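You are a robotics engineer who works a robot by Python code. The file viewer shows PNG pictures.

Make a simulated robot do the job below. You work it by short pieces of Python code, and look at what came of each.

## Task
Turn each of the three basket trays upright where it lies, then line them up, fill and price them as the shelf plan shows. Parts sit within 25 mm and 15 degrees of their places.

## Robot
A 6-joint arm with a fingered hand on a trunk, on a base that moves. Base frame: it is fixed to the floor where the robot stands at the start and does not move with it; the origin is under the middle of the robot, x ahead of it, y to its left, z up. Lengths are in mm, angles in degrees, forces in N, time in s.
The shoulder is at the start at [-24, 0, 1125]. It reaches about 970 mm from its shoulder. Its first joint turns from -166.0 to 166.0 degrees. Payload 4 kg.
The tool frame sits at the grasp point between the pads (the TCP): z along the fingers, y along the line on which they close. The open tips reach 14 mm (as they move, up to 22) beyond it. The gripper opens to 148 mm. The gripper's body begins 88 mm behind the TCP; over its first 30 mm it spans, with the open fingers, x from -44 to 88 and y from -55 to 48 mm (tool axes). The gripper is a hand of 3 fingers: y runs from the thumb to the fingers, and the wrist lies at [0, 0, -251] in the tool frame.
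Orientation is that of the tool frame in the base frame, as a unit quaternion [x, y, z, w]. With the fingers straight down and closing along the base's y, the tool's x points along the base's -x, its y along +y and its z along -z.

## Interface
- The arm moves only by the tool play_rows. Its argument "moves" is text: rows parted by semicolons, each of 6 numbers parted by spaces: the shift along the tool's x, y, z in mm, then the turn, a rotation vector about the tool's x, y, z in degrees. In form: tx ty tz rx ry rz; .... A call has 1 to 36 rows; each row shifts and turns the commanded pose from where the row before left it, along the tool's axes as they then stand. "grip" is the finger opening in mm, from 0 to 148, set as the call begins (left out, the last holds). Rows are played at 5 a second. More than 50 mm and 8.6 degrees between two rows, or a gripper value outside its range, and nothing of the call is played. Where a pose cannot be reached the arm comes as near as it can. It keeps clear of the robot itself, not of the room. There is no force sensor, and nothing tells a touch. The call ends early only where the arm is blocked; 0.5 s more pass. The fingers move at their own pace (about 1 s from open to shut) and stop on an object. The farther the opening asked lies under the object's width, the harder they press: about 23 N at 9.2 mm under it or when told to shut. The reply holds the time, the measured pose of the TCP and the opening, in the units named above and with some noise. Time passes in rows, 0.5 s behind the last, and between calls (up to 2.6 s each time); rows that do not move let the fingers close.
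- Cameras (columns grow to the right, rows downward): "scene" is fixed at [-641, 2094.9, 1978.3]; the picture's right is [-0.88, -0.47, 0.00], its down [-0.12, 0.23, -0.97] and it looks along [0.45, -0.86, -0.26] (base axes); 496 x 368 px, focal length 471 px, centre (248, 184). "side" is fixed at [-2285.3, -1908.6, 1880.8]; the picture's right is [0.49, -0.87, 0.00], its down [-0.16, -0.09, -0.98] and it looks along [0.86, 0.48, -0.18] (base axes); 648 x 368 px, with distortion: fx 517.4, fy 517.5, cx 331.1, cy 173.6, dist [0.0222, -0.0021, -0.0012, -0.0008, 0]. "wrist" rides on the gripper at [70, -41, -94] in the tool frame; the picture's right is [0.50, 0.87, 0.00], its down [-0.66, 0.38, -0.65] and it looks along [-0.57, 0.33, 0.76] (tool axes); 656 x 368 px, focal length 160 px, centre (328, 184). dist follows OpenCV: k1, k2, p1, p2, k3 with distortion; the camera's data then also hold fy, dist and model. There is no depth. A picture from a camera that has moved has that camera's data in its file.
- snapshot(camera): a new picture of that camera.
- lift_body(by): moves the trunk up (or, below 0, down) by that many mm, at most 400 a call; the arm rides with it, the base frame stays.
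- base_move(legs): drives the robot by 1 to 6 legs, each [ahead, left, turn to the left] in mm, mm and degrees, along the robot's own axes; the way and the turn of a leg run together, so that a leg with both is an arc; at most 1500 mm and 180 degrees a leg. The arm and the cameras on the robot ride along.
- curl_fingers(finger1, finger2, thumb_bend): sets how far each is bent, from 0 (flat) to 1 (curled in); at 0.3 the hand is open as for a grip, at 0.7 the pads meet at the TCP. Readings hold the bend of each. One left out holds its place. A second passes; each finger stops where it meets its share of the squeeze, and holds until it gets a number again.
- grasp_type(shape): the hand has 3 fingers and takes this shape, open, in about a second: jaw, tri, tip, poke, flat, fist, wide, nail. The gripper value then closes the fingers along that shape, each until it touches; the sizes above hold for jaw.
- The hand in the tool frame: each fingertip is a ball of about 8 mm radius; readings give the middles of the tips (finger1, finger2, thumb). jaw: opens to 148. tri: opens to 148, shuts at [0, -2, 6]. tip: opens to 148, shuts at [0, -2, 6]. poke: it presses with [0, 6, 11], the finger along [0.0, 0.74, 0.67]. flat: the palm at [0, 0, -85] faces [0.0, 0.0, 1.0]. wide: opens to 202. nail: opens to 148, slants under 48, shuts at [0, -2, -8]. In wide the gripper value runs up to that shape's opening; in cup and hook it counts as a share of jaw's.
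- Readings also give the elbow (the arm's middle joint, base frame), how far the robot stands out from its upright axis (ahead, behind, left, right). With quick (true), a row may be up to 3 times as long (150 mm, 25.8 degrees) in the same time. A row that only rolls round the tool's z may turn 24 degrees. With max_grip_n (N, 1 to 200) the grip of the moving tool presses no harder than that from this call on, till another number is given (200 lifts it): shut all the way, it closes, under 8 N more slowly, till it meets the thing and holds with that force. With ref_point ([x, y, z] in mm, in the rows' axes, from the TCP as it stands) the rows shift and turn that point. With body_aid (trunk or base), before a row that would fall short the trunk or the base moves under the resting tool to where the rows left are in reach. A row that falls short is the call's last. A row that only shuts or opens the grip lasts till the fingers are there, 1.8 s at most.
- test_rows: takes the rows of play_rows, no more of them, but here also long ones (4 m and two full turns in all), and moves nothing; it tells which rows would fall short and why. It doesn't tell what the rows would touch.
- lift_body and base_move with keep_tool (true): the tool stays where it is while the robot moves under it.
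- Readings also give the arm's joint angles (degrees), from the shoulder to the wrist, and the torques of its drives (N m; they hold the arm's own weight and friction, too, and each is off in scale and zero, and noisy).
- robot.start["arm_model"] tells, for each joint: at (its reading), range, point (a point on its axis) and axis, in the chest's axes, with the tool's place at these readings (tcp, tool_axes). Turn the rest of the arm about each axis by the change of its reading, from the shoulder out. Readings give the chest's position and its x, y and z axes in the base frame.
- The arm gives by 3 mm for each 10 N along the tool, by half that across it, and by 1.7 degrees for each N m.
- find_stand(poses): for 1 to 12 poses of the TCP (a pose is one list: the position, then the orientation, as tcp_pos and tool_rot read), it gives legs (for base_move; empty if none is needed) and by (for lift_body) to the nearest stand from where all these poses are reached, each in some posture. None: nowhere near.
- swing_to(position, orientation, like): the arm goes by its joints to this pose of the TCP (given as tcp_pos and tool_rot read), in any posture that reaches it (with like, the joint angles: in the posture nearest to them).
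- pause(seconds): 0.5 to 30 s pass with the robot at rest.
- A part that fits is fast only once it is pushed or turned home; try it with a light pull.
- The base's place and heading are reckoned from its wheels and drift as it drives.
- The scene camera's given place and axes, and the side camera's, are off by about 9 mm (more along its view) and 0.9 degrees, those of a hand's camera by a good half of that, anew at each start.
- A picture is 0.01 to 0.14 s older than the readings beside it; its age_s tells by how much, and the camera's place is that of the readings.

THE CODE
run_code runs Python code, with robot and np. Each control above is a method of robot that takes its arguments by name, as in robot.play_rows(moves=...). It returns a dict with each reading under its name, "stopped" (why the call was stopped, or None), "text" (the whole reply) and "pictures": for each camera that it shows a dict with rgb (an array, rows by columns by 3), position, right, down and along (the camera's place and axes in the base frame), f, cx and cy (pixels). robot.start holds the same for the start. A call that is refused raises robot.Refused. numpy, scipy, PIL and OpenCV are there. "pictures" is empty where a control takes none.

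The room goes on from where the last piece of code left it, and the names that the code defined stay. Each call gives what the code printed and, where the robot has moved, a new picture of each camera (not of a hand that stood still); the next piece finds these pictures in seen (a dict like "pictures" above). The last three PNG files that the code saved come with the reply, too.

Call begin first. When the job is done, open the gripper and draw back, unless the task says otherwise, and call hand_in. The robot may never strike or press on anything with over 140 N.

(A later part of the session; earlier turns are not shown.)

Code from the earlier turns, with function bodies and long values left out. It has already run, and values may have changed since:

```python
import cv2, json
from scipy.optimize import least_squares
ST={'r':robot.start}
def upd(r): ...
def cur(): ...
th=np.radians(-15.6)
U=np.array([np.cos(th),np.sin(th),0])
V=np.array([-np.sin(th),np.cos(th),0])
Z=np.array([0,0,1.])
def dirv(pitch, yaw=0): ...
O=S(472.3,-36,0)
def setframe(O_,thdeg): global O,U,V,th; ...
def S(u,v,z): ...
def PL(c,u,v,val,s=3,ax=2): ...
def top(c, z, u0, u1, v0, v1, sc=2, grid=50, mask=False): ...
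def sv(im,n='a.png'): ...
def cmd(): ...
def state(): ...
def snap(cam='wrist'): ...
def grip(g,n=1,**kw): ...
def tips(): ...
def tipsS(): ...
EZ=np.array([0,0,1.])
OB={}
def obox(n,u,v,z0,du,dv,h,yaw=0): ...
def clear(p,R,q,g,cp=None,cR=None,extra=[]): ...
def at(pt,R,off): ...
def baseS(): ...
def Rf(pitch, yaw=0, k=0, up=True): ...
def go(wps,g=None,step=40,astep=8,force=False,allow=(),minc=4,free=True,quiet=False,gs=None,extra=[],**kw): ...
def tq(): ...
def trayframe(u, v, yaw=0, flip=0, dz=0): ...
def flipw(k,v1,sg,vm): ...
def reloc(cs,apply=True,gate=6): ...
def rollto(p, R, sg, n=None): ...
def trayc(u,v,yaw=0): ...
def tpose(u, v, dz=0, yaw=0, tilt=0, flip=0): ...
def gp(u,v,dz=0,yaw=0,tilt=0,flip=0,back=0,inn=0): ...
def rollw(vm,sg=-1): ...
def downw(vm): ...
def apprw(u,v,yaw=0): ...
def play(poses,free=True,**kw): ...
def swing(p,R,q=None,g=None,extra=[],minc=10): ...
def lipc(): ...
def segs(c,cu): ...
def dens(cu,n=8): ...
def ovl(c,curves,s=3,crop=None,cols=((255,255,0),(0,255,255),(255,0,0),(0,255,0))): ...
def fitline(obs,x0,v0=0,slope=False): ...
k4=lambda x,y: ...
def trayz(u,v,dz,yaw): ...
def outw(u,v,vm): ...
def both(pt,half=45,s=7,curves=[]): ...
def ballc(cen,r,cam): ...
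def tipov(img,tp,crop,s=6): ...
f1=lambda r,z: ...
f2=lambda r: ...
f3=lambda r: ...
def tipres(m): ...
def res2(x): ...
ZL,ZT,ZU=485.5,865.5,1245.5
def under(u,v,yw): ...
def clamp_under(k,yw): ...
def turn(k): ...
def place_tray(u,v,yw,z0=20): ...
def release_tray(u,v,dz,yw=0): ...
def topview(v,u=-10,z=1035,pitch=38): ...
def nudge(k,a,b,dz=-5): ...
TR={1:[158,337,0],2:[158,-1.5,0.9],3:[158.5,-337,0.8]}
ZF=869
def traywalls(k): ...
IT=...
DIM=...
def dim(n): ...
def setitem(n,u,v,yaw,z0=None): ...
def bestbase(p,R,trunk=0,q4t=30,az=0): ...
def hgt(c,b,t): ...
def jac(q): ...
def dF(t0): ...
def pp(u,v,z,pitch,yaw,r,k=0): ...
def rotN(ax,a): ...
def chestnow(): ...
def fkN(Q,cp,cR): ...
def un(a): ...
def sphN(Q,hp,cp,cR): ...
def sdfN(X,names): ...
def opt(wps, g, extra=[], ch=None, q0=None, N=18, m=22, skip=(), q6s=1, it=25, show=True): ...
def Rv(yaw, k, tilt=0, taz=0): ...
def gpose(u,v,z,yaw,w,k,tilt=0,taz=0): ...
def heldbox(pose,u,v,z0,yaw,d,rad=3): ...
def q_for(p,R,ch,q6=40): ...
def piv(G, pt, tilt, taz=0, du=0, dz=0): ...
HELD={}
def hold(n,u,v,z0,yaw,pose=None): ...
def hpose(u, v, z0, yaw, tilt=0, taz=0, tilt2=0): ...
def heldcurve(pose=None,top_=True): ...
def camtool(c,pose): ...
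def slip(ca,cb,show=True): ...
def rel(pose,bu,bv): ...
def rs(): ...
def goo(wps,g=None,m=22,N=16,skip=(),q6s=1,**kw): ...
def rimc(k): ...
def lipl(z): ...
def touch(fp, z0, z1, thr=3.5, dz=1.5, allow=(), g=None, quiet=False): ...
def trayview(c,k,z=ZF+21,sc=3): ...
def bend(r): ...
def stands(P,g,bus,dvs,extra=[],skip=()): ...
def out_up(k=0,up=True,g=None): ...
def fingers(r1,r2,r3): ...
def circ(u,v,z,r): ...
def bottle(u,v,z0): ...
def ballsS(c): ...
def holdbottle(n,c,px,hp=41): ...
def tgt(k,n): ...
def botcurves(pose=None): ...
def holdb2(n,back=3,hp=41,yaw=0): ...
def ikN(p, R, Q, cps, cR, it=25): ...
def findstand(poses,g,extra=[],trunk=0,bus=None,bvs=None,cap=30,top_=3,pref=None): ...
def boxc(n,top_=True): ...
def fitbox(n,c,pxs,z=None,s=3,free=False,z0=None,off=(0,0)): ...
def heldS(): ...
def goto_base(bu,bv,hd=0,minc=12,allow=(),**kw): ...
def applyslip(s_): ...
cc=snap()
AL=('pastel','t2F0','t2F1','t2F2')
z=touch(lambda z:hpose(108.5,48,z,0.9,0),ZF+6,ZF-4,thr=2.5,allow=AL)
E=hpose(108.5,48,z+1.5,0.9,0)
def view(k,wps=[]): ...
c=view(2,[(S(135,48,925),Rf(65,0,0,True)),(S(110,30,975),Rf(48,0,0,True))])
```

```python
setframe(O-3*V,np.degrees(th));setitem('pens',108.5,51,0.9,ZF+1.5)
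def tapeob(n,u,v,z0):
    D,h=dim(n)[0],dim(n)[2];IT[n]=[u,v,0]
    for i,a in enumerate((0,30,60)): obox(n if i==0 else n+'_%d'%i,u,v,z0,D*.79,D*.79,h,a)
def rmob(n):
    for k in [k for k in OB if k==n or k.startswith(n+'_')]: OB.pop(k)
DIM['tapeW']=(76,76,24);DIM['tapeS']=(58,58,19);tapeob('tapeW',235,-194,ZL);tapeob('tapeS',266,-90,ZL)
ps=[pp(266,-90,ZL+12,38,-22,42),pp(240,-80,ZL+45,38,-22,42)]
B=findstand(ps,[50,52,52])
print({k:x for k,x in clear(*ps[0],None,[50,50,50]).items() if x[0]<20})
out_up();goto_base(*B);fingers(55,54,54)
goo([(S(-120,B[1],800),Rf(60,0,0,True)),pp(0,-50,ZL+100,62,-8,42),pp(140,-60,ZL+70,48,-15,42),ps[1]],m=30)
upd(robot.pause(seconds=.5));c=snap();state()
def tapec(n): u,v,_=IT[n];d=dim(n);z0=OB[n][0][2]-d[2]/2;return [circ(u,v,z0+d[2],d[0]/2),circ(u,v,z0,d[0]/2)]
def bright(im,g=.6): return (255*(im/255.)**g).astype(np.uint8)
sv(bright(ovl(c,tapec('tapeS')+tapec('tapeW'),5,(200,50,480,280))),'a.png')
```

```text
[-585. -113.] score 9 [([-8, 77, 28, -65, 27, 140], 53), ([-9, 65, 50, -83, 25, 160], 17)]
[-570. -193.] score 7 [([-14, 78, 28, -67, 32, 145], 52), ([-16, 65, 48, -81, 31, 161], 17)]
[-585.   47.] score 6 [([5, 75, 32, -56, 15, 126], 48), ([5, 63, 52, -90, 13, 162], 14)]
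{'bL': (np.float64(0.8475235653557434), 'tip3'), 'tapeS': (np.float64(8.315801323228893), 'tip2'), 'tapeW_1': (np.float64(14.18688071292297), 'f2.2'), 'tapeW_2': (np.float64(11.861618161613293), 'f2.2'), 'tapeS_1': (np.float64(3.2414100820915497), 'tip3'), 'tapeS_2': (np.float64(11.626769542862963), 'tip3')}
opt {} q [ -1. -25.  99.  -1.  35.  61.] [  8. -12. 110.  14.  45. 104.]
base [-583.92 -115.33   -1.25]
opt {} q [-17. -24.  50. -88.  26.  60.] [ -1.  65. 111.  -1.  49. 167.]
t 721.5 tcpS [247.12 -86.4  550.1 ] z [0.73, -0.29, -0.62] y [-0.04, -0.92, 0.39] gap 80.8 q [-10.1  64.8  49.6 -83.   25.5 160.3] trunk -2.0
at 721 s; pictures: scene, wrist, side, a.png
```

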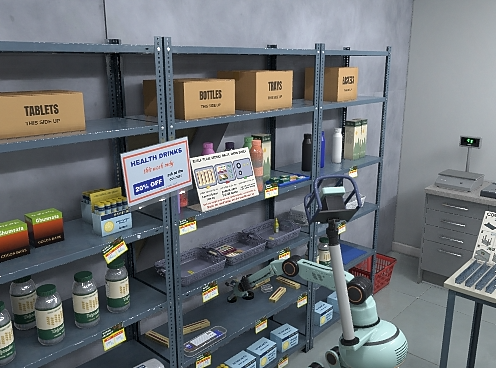

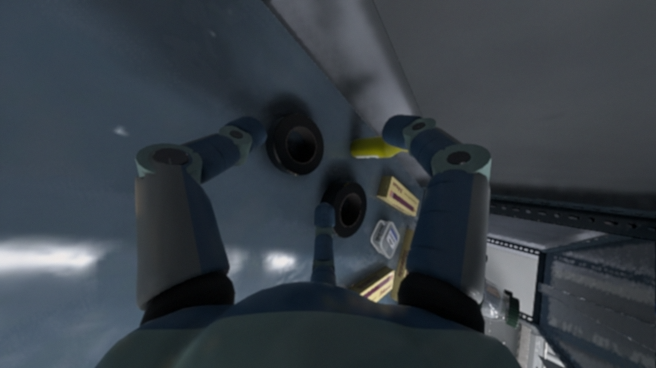

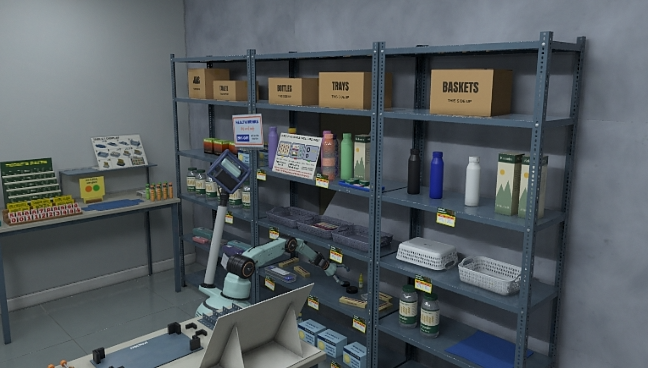

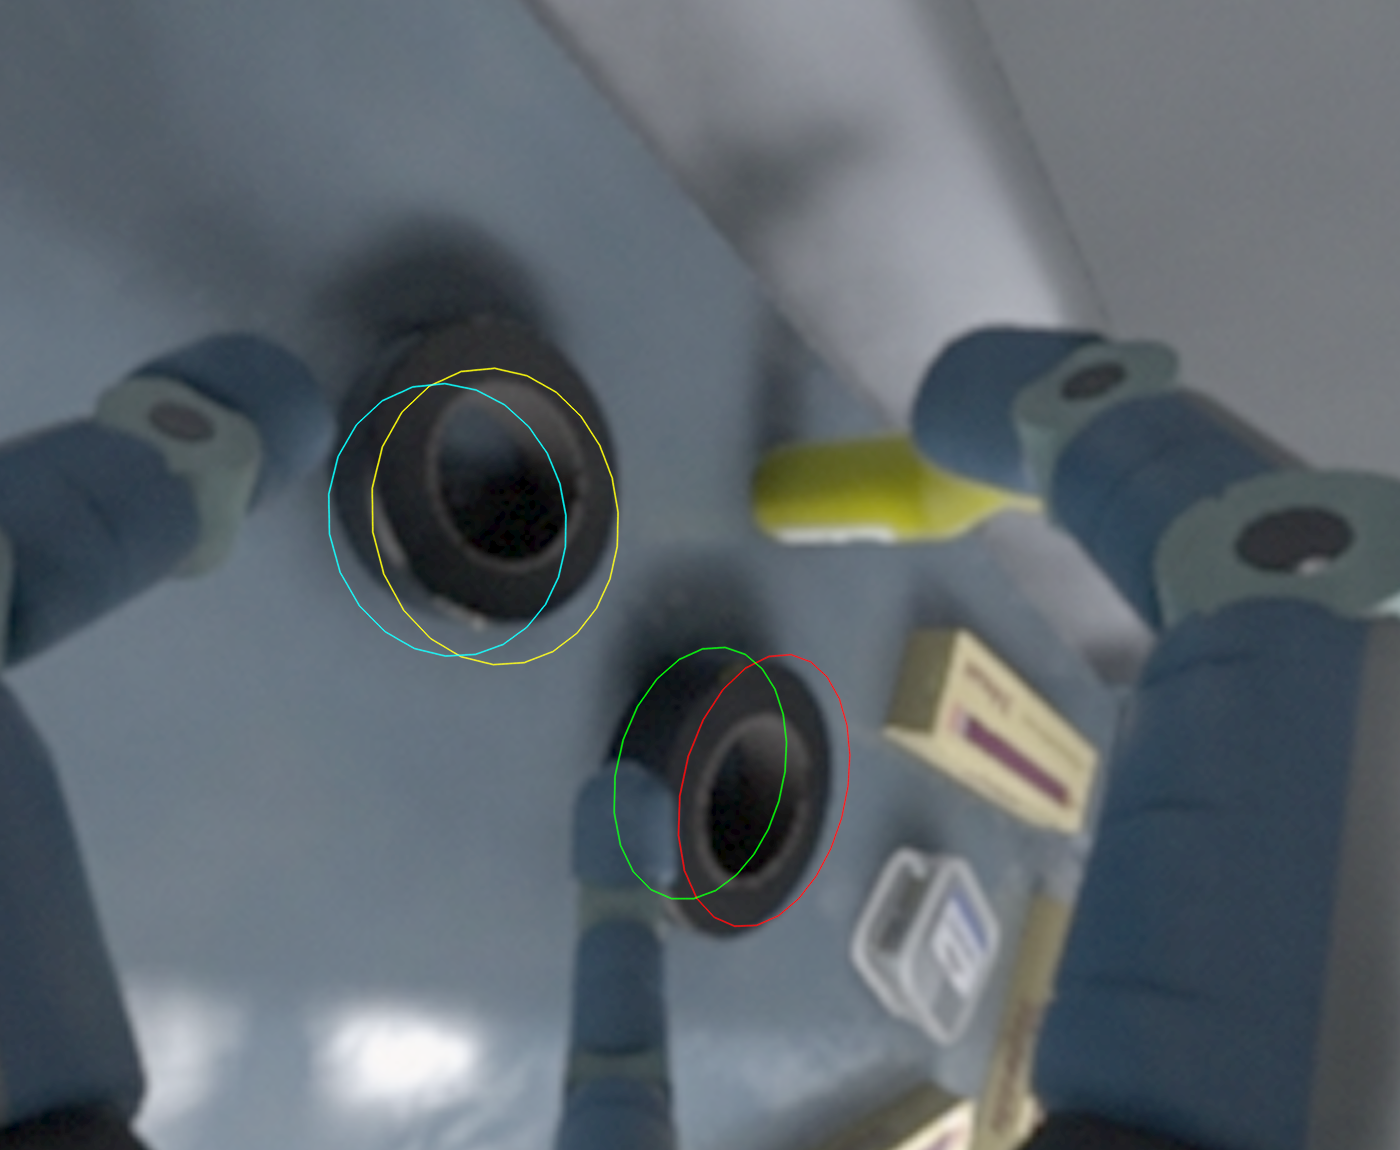

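```python
def fitcirc(c,pts,z,s=5,off=(200,50)):
    Pp=np.array([PL(c,x+off[0]*s,y+off[1]*s,z,s=s)[:2] for x,y in pts]);s_=least_squares(lambda x:np.linalg.norm(Pp-x[:2],axis=1)-x[2],[*Pp.mean(0),30]);print(s_.x.round(1),s_.fun.round(1));return s_.x
xs=fitcirc(c,[(490,316),(580,375),(619,490),(585,590),(510,624),(420,580),(378,470),(410,360)],ZL+19)
xi=fitcirc(c,[(500,376),(584,480),(515,572),(428,460)],ZL+19)
xw=fitcirc(c,[(760,660),(812,690),(831,770),(800,880),(725,938),(672,820)],ZL+24)
xb=fitcirc(c,[(334,470),(350,390),(400,340),(365,560)],ZL)
DIM['tapeS']=(2*xs[2],2*xs[2],19);tapeob('tapeS',*xs[:2],ZL);DIM['tapeW']=(2*xw[2],2*xw[2],24);tapeob('tapeW',*xw[:2],ZL)
u,v=xs[:2];rr=(2*xs[2]+13)/1.732;print(rr)
TA=('tapeS','tapeS_1','tapeS_2')
go([pp(u,v,ZL+32,38,-22,rr)],step=12)
fingers(55,rr+8,rr+8)
go([pp(u,v,ZL+13.5,38,-22,rr)],step=8,allow=TA+('bL',))
upd(robot.pause(seconds=.5));c=snap();print(tipsS())
sv(bright(ovl(c,tapec('tapeS')+ballsS(c),6,(220,100,420,260))),'a.png')
```

```text
[274.  -87.4  28.9] [ 1.3 -0.6 -0.5  0.4  0.3  0.  -0.6 -0.3]
[274.2 -87.1  18.7] [ 0.3 -0.2  0.2 -0.3]
[ 231.5 -188.5   36. ] [ 2.  -0.1 -1.4 -0.4  2.2 -2.4]
[276.1 -89.2  30.8] [-0.  0. -0.  0.]
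40.86074477556375
chk n=4 err 0.0 dq 9 q4 25..50 q5 -83..-60 q6 26..29 q7 134..160 {'bL': '19 tip3@3', 'tapeW': '20 f2.2@3', 'tapeS': '13 tip2@3', 'tapeW_1': '11 f2.2@3', 'tapeW_2': '14 f2.2@2', 'tapeS_1': '9 tip3@3', 'tapeS_2': '15 tip3@1'}
chk n=3 err 0.0 dq 4 q4 15..24 q5 -58..-54 q6 29..31 q7 128..132 {'bL': '2 tip3@2', 'tapeS': '8 tip2@2', 'tapeW_1': '10 f2.2@0', 'tapeW_2': '14 f2.1@2', 'tapeS_1': '3 tip3@1', 'tapeS_2': '11 tip3@1'}
[[ 316.8  -106.26  558.9 ]
 [ 255.27 -127.61  495.86]
 [ 287.35  -47.33  495.83]]
at 725 s; pictures: scene, wrist, side, a.png
```

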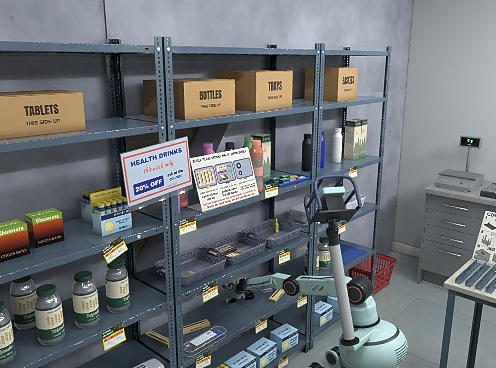

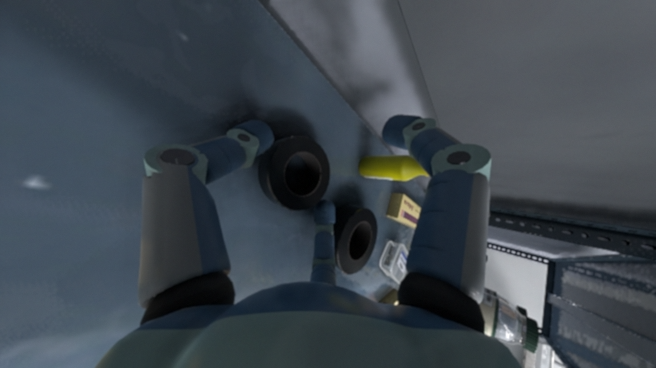

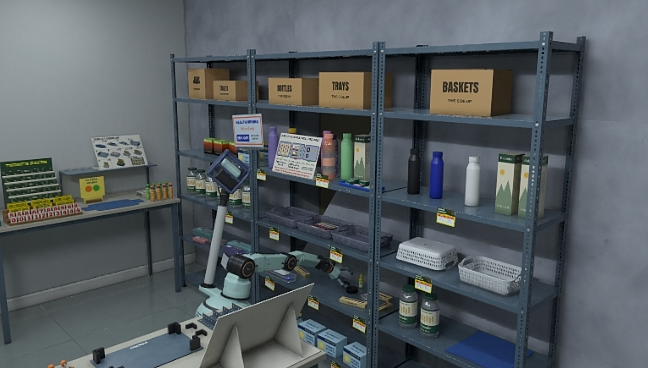

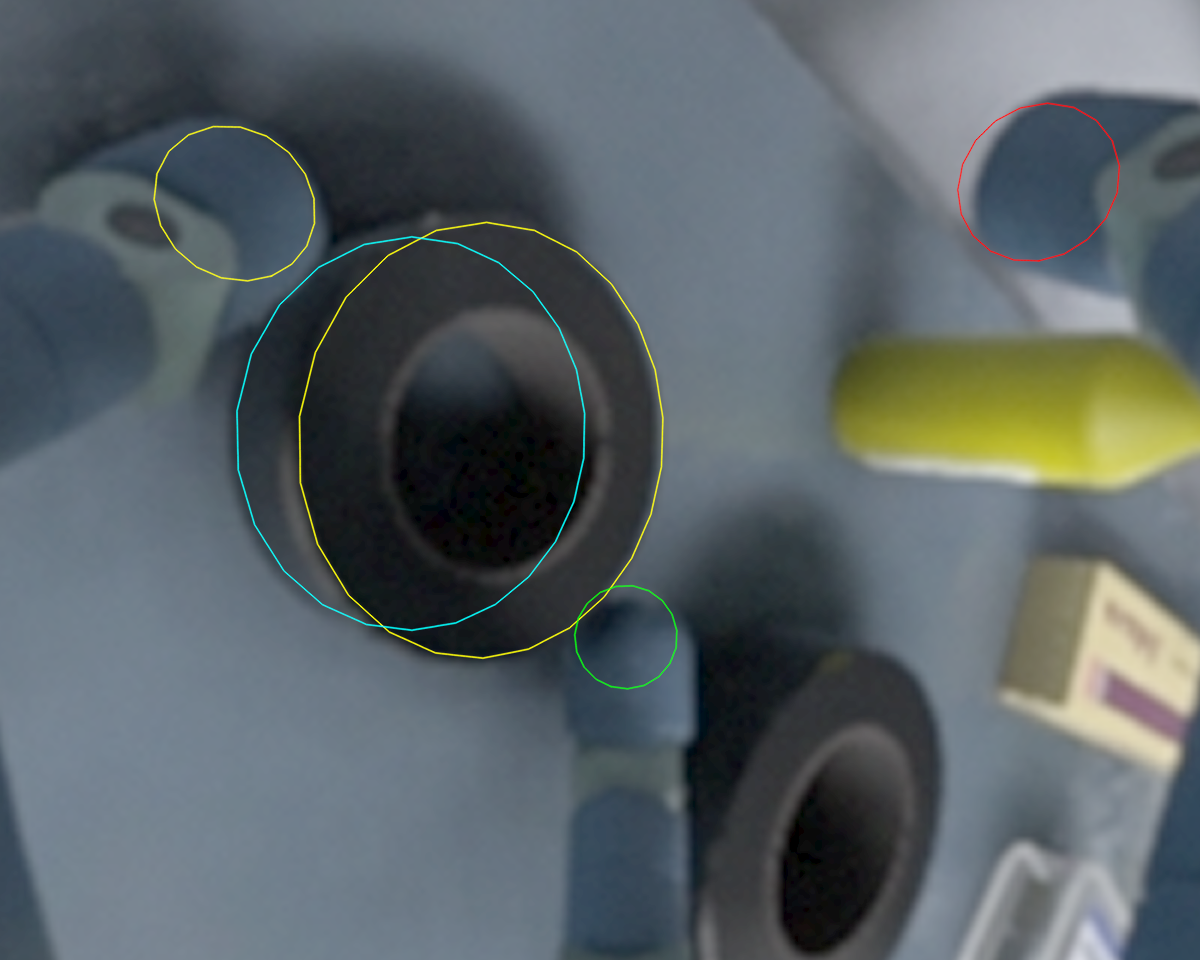

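```python
fingers(55,36,39);print(tips(),tipsS());ca=snap()
def holdtape(n,u,v,z0,yaw):
    p,R=cur();D,_,h=dim(n);rmob(n);ex=[(R.T@(S(u+(D/2-3)*np.cos(a),v+(D/2-3)*np.sin(a),z0+hh)-p),3,'held') for a in np.arange(0,6.2,.4) for hh in(3,h-3)]
    HELD.clear();HELD.update(n=n,ex=ex,c=R.T@(S(u,v,z0)-p),M=R.T@np.stack([dirv(0,yaw),dirv(0,yaw+90),Z],1))
def heldring():
    p,R=cur();o=p+R@HELD['c'];B=R@HELD['M'];D,_,h=dim(HELD['n'])
    return [np.array([o+B@np.array([D/2*np.cos(t),D/2*np.sin(t),hh]) for t in np.linspace(0,2*np.pi,25)]) for hh in(h,0)]
holdtape('tapeS',u,v,ZL,-22)
go([hpose(u-3,v+2,ZL+8,-22),hpose(u-22,v+12,ZL+16,-22)],step=6,extra=HELD['ex'],allow=('bL',))
upd(robot.pause(seconds=2));cb=snap();print(tips())
sv(bright(np.hstack([ovl(x,[proj_ for proj_ in cu],4,(220,100,420,260)) for x,cu in((ca,[circ(u,v,ZL+19,29)]),(cb,heldring()))])),'a.png')
```

```text
[[ 48.3  28.2   6.4]
 [-36.   23.4   7.2]
 [  0.  -37.7   5.8]] [[ 316.8  -106.26  558.7 ]
 [ 260.08 -124.29  498.8 ]
 [ 285.98  -58.27  500.2 ]]
chk n=6 err 0.0 dq 5 q4 18..42 q5 -77..-56 q6 26..30 q7 130..154 {'bL': '4 held@0', 'tapeW_1': '14 f2.2@0', 'tapeW_2': '18 f2.1@0'}
[[ 48.3  28.2   6.4]
 [-36.   23.4   7.2]
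 [  0.  -37.7   5.8]]
at 730 s; pictures: scene, wrist, side, a.png
```

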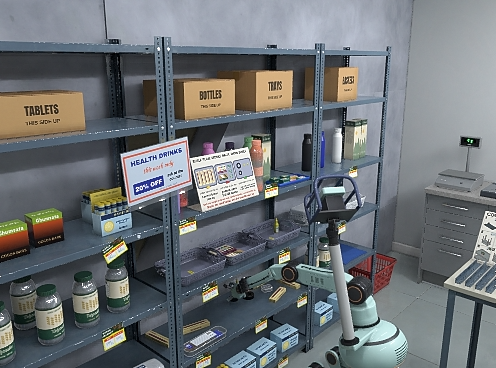

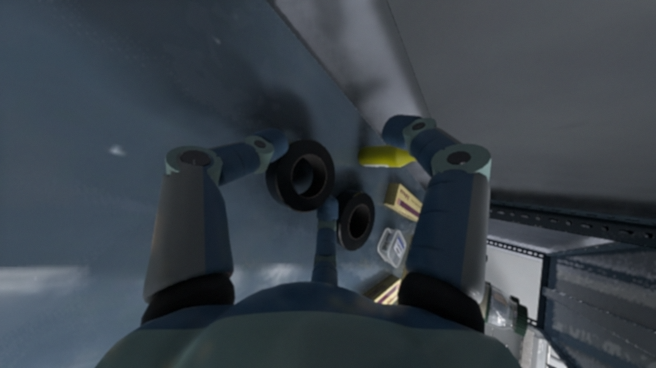

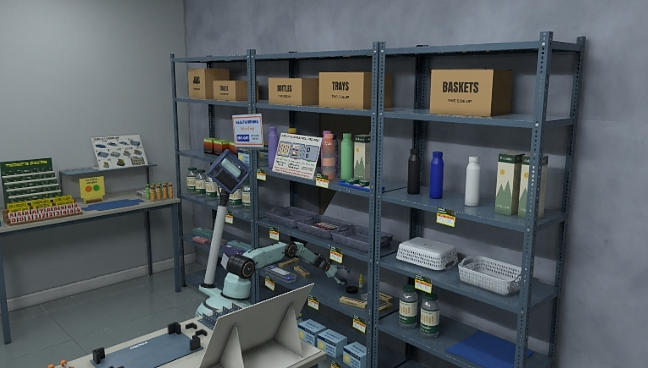

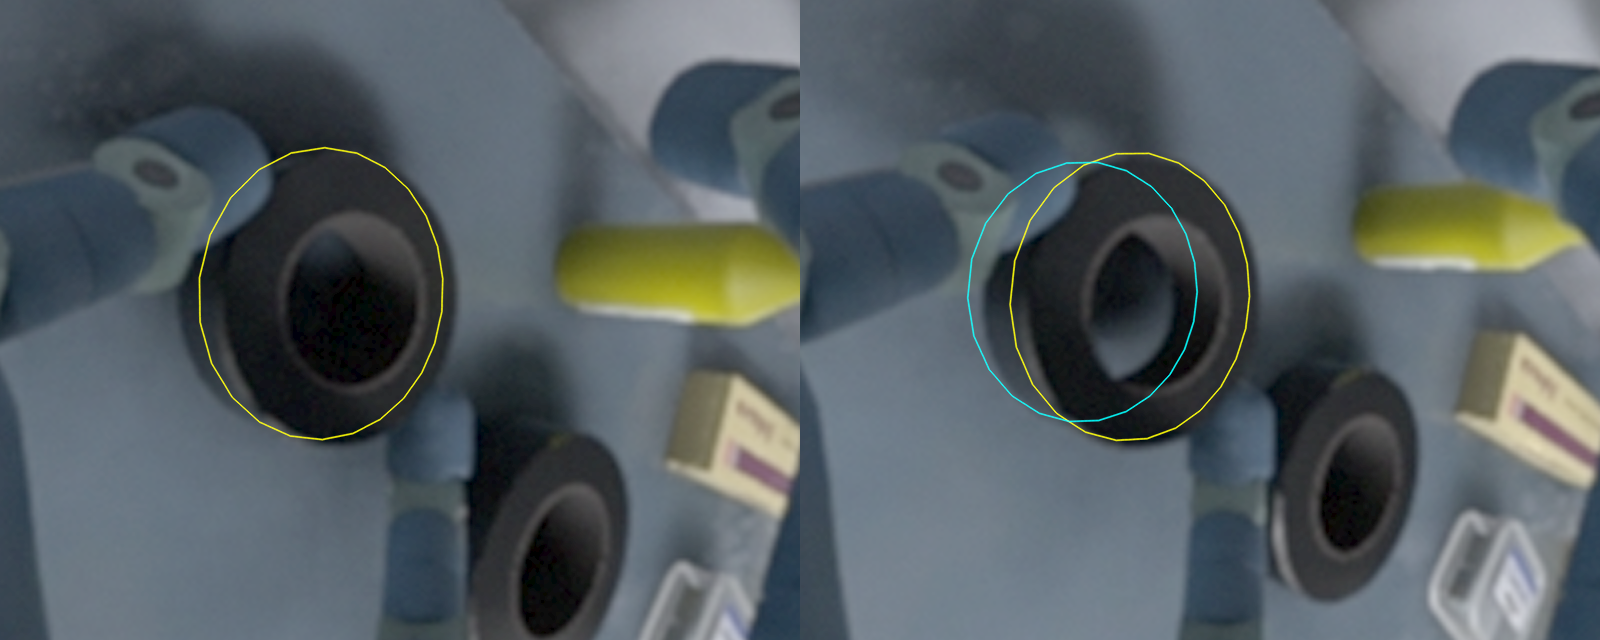

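```python
HELD['c']=HELD['c']+HELD['M']@np.array([0,-3,0])
h=heldS();b=baseS()
goto_base(b[0]-(h[0]-42),b[1],allow=('bL',));h=heldS();print(h)
z=touch(lambda z:hpose(40,h[1],z,-22),ZL+5,ZL-5,thr=2.5)
go([hpose(40,h[1],z+1.5,-22)],quiet=True,free=False,allow=('bL',))
fingers(55,47,47);HELD.clear();tapeob('tapeS',40,h[1],ZL)
p,R=cmd();go([(p+35*Z,R)],step=12,allow=TA+('bL',),quiet=True)
goo([(S(-10,h[1],580),Rf(62,0,1,False))],N=8);grip(110,2)
goto_base(-640,h[1],keep_tool=True)
upd(robot.pause(seconds=.5));c=snap();state()
sv(bright(ovl(c,tapec('tapeS')+[lipl(ZL)],5,(200,50,480,280))),'a.png')
```

```text
base [-792.02 -116.18   -0.95]
[ 46.3  -79.85 502.29 -21.97]
touch [(489.0, 0.1), (487.5, -1.0), (486.0, 0.3), (484.5, 0.1), (483.0, 0.3), (481.5, 1.4)]
opt {} q [-10.  55.  46. -79.  26. 126.] [ -4.  66.  53.  -5.  30. 156.]
base [-636.41  -80.59   -1.45]
t 746.8 tcpS [ -7.05 -79.94 580.6 ] z [0.47, -0.0, -0.88] y [-0.44, -0.87, -0.23] gap 106.9 q [ -1.1  34.4  98.7  -3.    4.9 122.6] trunk -2.0
at 747 s; pictures: scene, wrist, side, a.png
```

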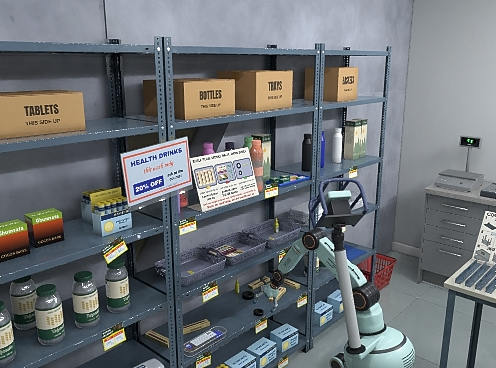

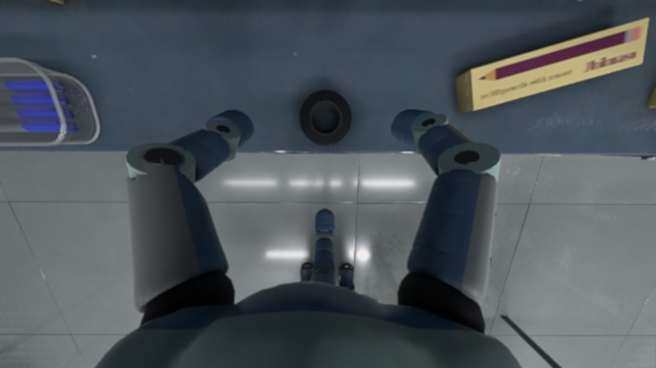

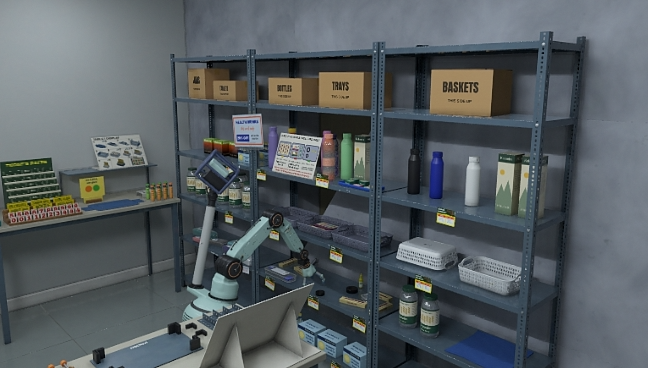

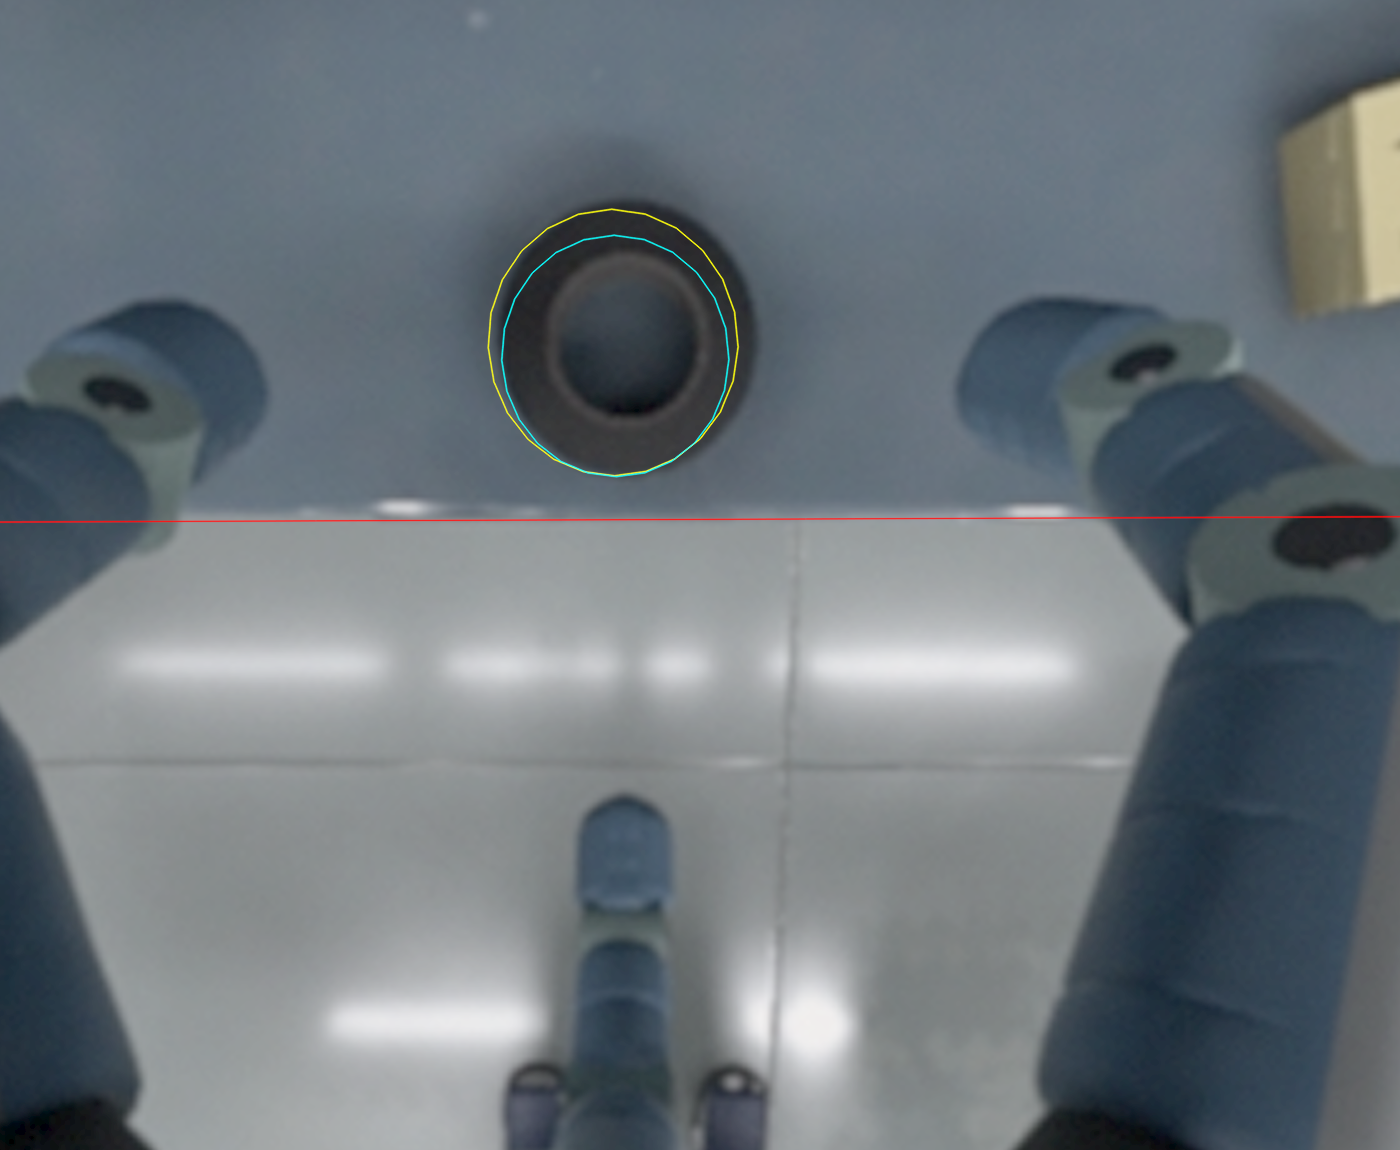

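```python
xi=fitcirc(c,[(628,253),(705,340),(628,424),(549,340)],ZL+19);u,v=xi[:2];tapeob('tapeS',u,v,ZL)
def rpose(u,v,z,yaw,k=0,tilt=0): R=Rv(yaw,k,tilt);return at(S(u,v,z),R,6*EZ),R
go([(S(-15,v,570),Rf(74,0,1,False))],quiet=True)
G=rpose(u,v,ZL+12,0,0,2)
goo([rpose(u-12,v,ZL+36,0,0,12)],g=84,N=8)
go([rpose(u-2,v,ZL+20,0,0,8),G],step=8,astep=3,allow=TA+('bL',))
c=snap();print(tipsS())
grip(46,3,max_grip_n=10);upd(robot.pause(seconds=.5));print(ST['r']['finger_gap'],tips());ca=snap()
holdtape('tapeS',u,v,ZL,0)
go([hpose(u-4,v,ZL+4,0),hpose(u-20,v,ZL+12,0,4)],step=8,extra=HELD['ex'],allow=('bL',))
upd(robot.pause(seconds=2));cb=snap();print(tips())
sv(bright(np.hstack([ovl(x,cu,3,(220,80,420,260)) for x,cu in((c,[circ(u,v,ZL+19,29)]),(ca,[circ(u,v,ZL+19,29)]),(cb,heldring()))])),'a.png')
```

```text
[ 41.4 -83.2  18.2] [ 0.2 -0.2  0.2 -0.2]
opt {} q [-1. 38. 71. -0. 23. 60.] [ -1.  49.  89.   0.  34. 119.]
chk n=6 err 0.0 dq 5 q4 48..72 q5 -1..-0 q6 34..55 q7 60..60 {'bL': '3 tip3@5', 'bT': '6 fore@5', 'tapeS': '12 tip2@5', 'tapeS_1': '11 tip1@3', 'tapeS_2': '11 tip1@3'}
[[  91.14  -82.31  498.69]
 [  16.66 -125.47  496.6 ]
 [  16.69  -38.71  496.82]]
56.9 [[ 31.1  18.1   5.1]
 [-29.9  16.7   5.6]
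 [  0.3 -36.    4.8]]
chk n=4 err 0.0 dq 5 q4 49..65 q5 -0..-0 q6 42..54 q7 59..60 {'bL': '4 held@0', 'bT': '4 fore@0'}
[[ 31.6  16.3   4.9]
 [-29.9  16.7   5.6]
 [  0.3 -36.    4.8]]
at 758 s; pictures: scene, wrist, side, a.png
```

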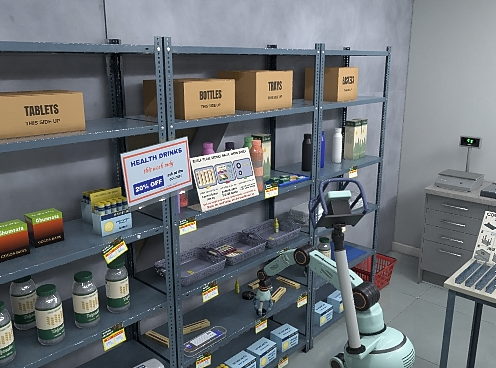

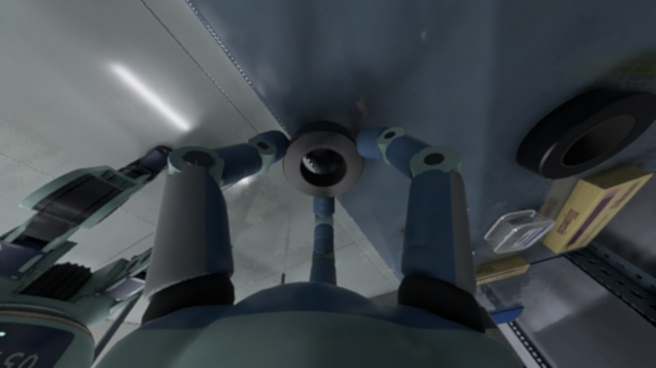

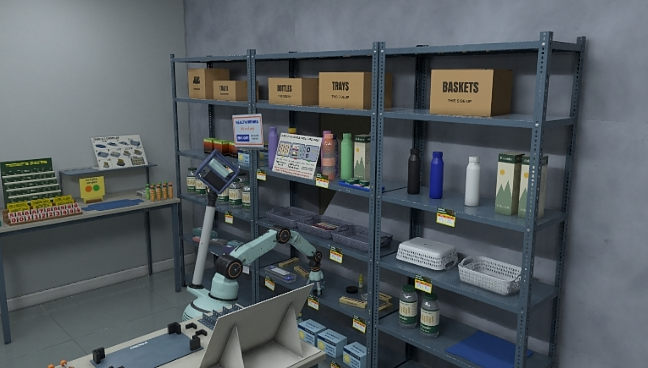

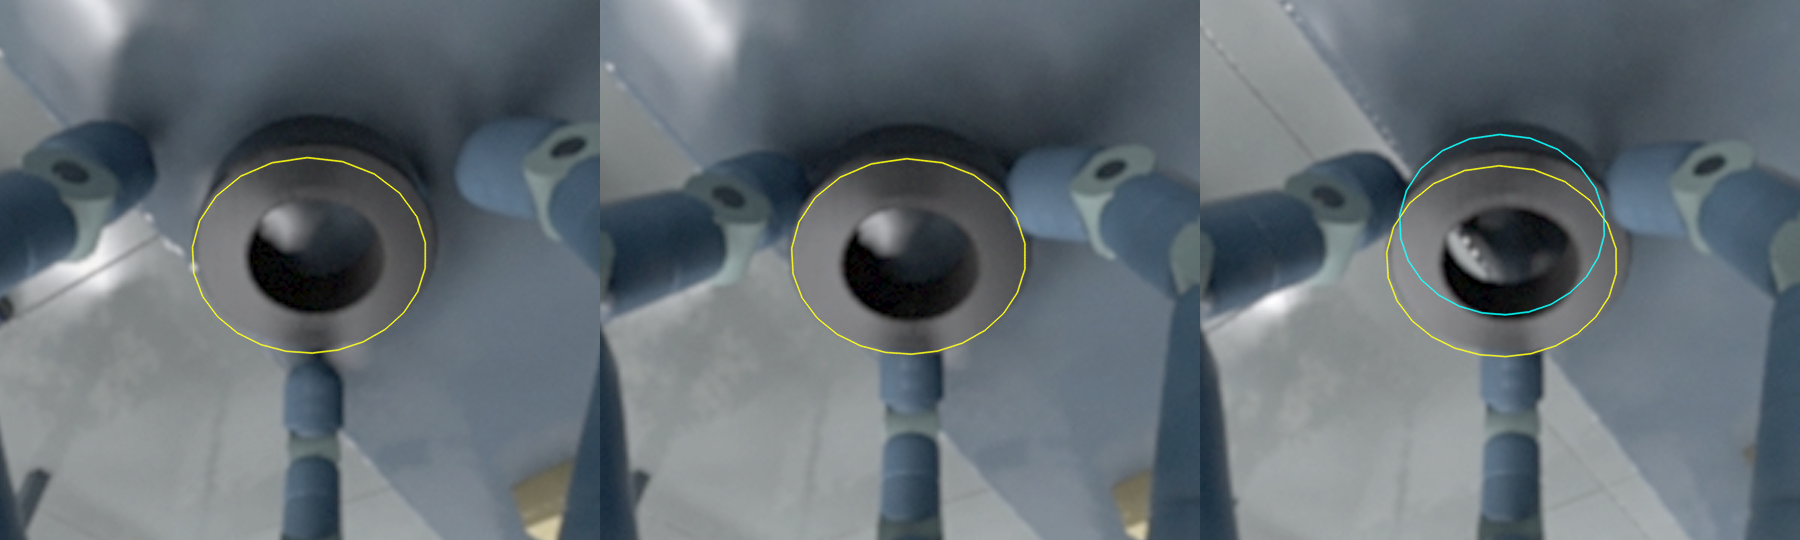

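```python
ut,vt=tgt(3,'tapeS');print(ut,vt)
B=(-520,-255)
P1=rel(hpose(-40,-268,1000,0,40),*B)
go([hpose(-110,v,ZL+70,0,6),hpose(-170,v,760,0,15),P1],extra=HELD['ex'],step=35)
goto_base(*B);upd(robot.pause(seconds=.5));c=snap();state()
goo([hpose(125,-275,970,0,42),hpose(130,-275,920,0,25),hpose(ut+8,vt-5,ZF+16,0,3)],step=20,astep=4,N=18)
upd(robot.pause(seconds=.5));c2_=snap()
sv(np.vstack([ovl(x,[rimc(3),circ(*TR[3][:2],ZF+1.5,5),circ(*IT['g1'][:2],ZF+1.5,14)],2) for x in(c,c2_)]),'a.png')
```

```text
107.5275211757946 -267.704932336306
chk n=19 err 0.0 dq 9 q4 65..119 q5 -0..5 q6 24..42 q7 54..60 {}
base [-519.4  -254.11   -1.55]
t 765.4 tcpS [ -47.58 -271.12 1014.4 ] z [0.67, 0.0, -0.74] y [0.37, -0.87, 0.33] gap 56.6 q [  2.3 -24.7 111.3   4.9  37.6  53.8] trunk -2.0
opt {} q [  0. -25.  47.   0.  38.  54.] [  2.  28. 111.   5.  86.  58.]
at 772 s; pictures: scene, wrist, side, a.png
```

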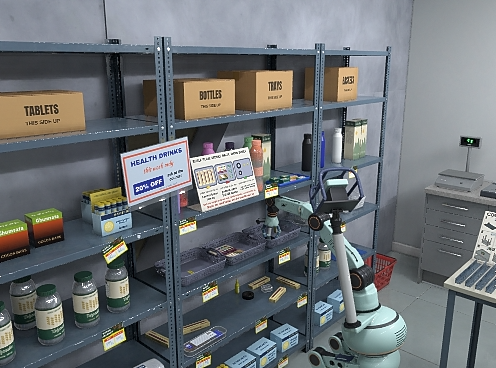

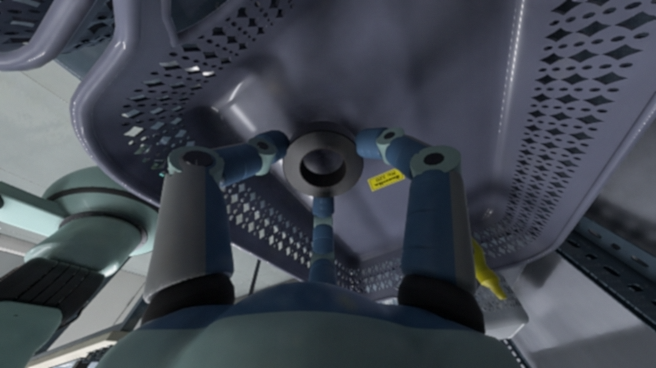

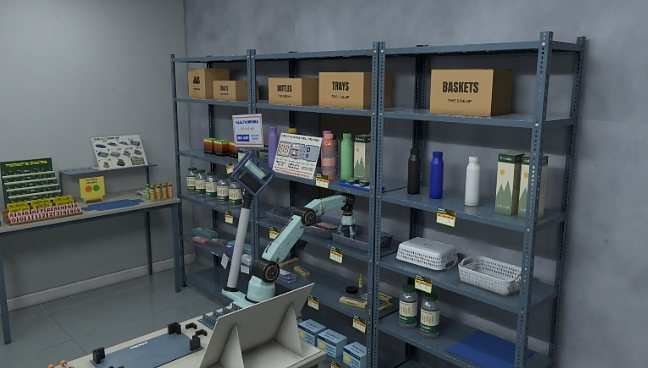

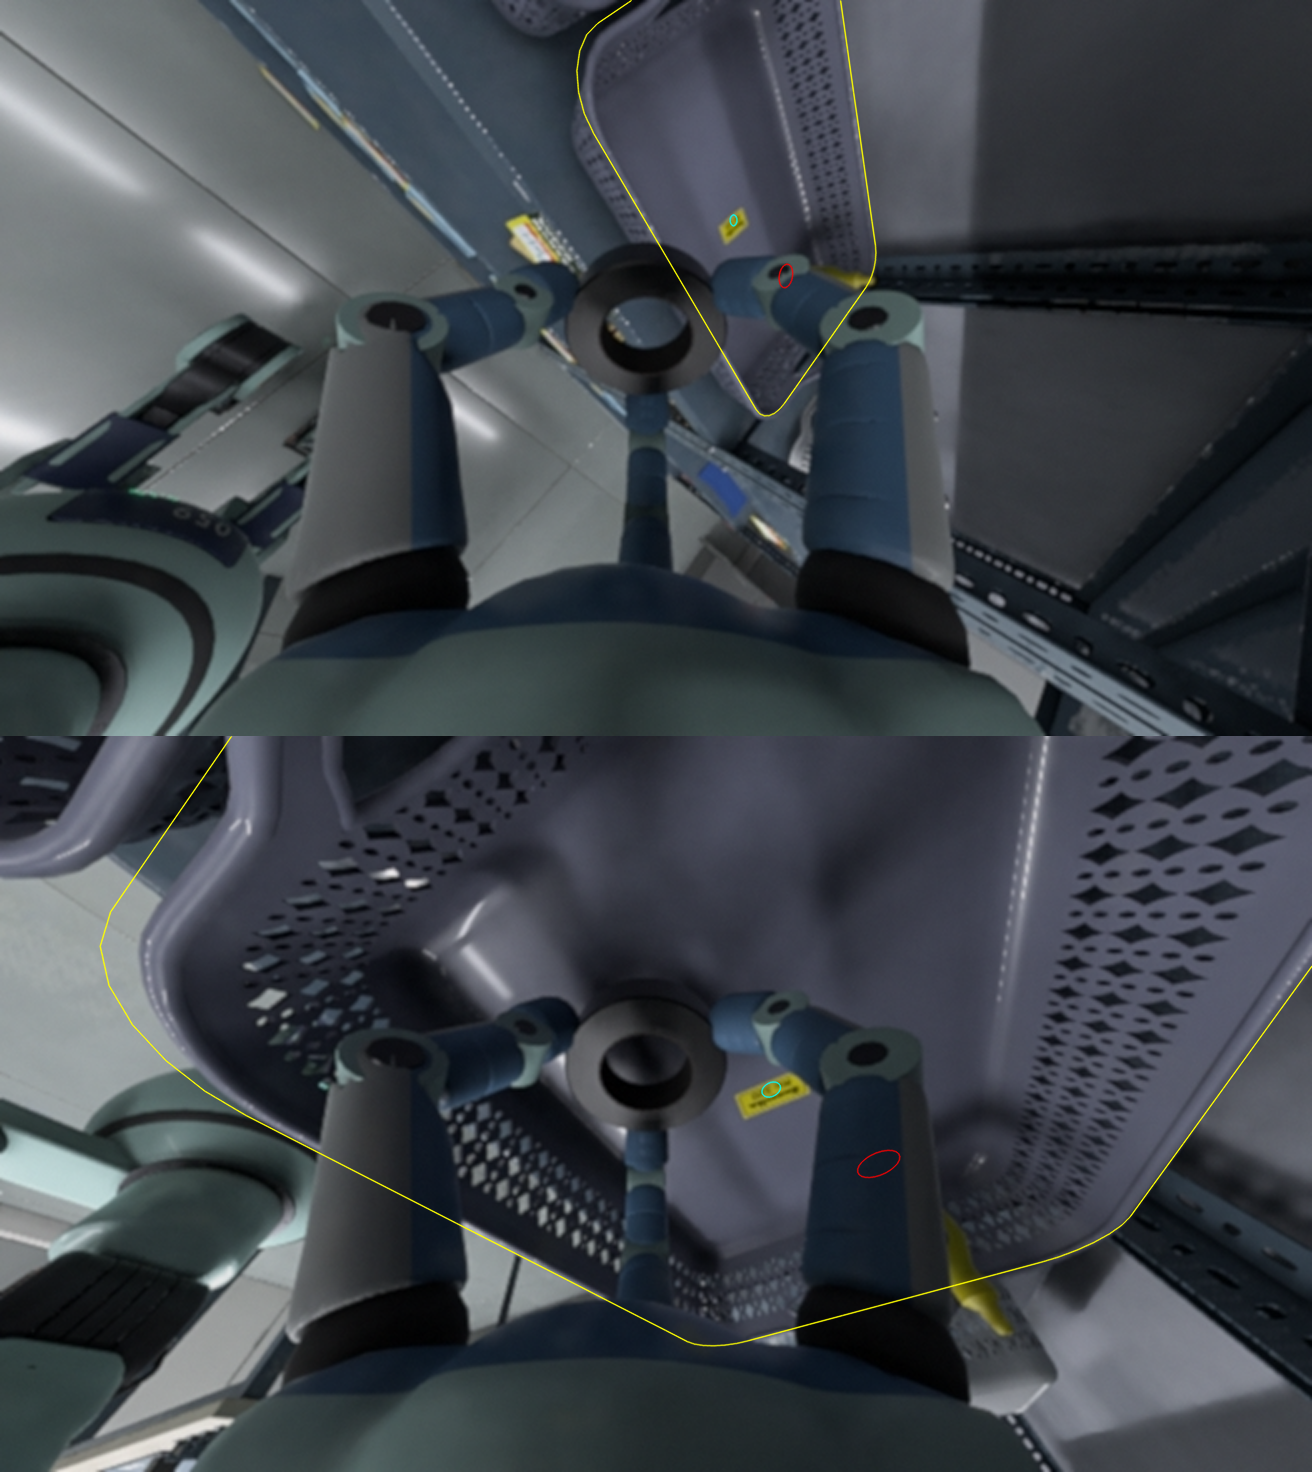

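```python
def sticker(c,k,apply=False):
    u,v,_=TR[k];im=top(c,ZF+1.5,u-45,u+45,v-45,v+45,3,0).astype(float);m=((im[...,0]+im[...,1])/2-im[...,2]>35).astype(np.uint8)
    m=cv2.morphologyEx(m,cv2.MORPH_CLOSE,np.ones((9,9)));cn=max(cv2.findContours(m,0,1)[0],key=cv2.contourArea);(x,y),wh,a=cv2.minAreaRect(cn)
    d=np.array([45-y/3,45-x/3]);print('sticker',k,d.round(1),np.array(wh)/3)
    if apply: setframe(O+d[0]*U+d[1]*V,np.degrees(th))
    return d
sticker(c,3);sticker(c2_,3);setframe(O-5*V,np.degrees(th))
go([hpose(ut,vt,ZF+10,0,0)],step=8,extra=HELD['ex'],quiet=True)
z=touch(lambda z:hpose(ut,vt,z,0,0),ZF+6,ZF-4,thr=2.5)
E=hpose(ut,vt,z+1.5,0,0);go([E],quiet=True,free=False,allow=('bT',))
grip(72,2);HELD.clear();tapeob('tapeS',ut,vt,ZF+1.5)
go([(E[0]+22*Z,E[1])],step=8,allow=TA)
c=view(3,[(S(140,-280,925),Rf(65,0,0,True)),(S(110,-290,975),Rf(48,0,0,True))]);sv(trayview(c,3),'a.png');sticker(c,3)
```

```text
sticker 3 [-2.  -5.5] [20.76 39.88]
sticker 3 [-0.3 -4.1] [19.89 38.18]
touch [(873.5, 0.3), (872.0, -0.0), (870.5, 0.8), (869.0, 3.8)]
chk n=3 err 0.0 dq 2 q4 42..47 q5 0..0 q6 88..92 q7 58..58 {'bT': '15 tip2@0', 'bU': '13 fore@2', 't3L0': '19 f3.2@0', 't3L1': '19 f3.1@0', 't3L2': '19 f3.1@0', 'tapeS': '6 tip2@0', 'tapeS_1': '6 tip2@0', 'tapeS_2': '7 tip1@0'}
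opt {'bU': '13 fore@0.0', 'tapeS': '11 tip3@0.5', 'tapeS_1': '12 tip2@0.0', 'tapeS_2': '11 tip3@0.5'} q [  0. -12.  42.   0.  37.  58.] [ 15.  30. 100.  25.  92.  92.]
sticker 3 [-1.3 -0.5] [20.55 38.82]
at 785 s; pictures: scene, wrist, side, a.png
```

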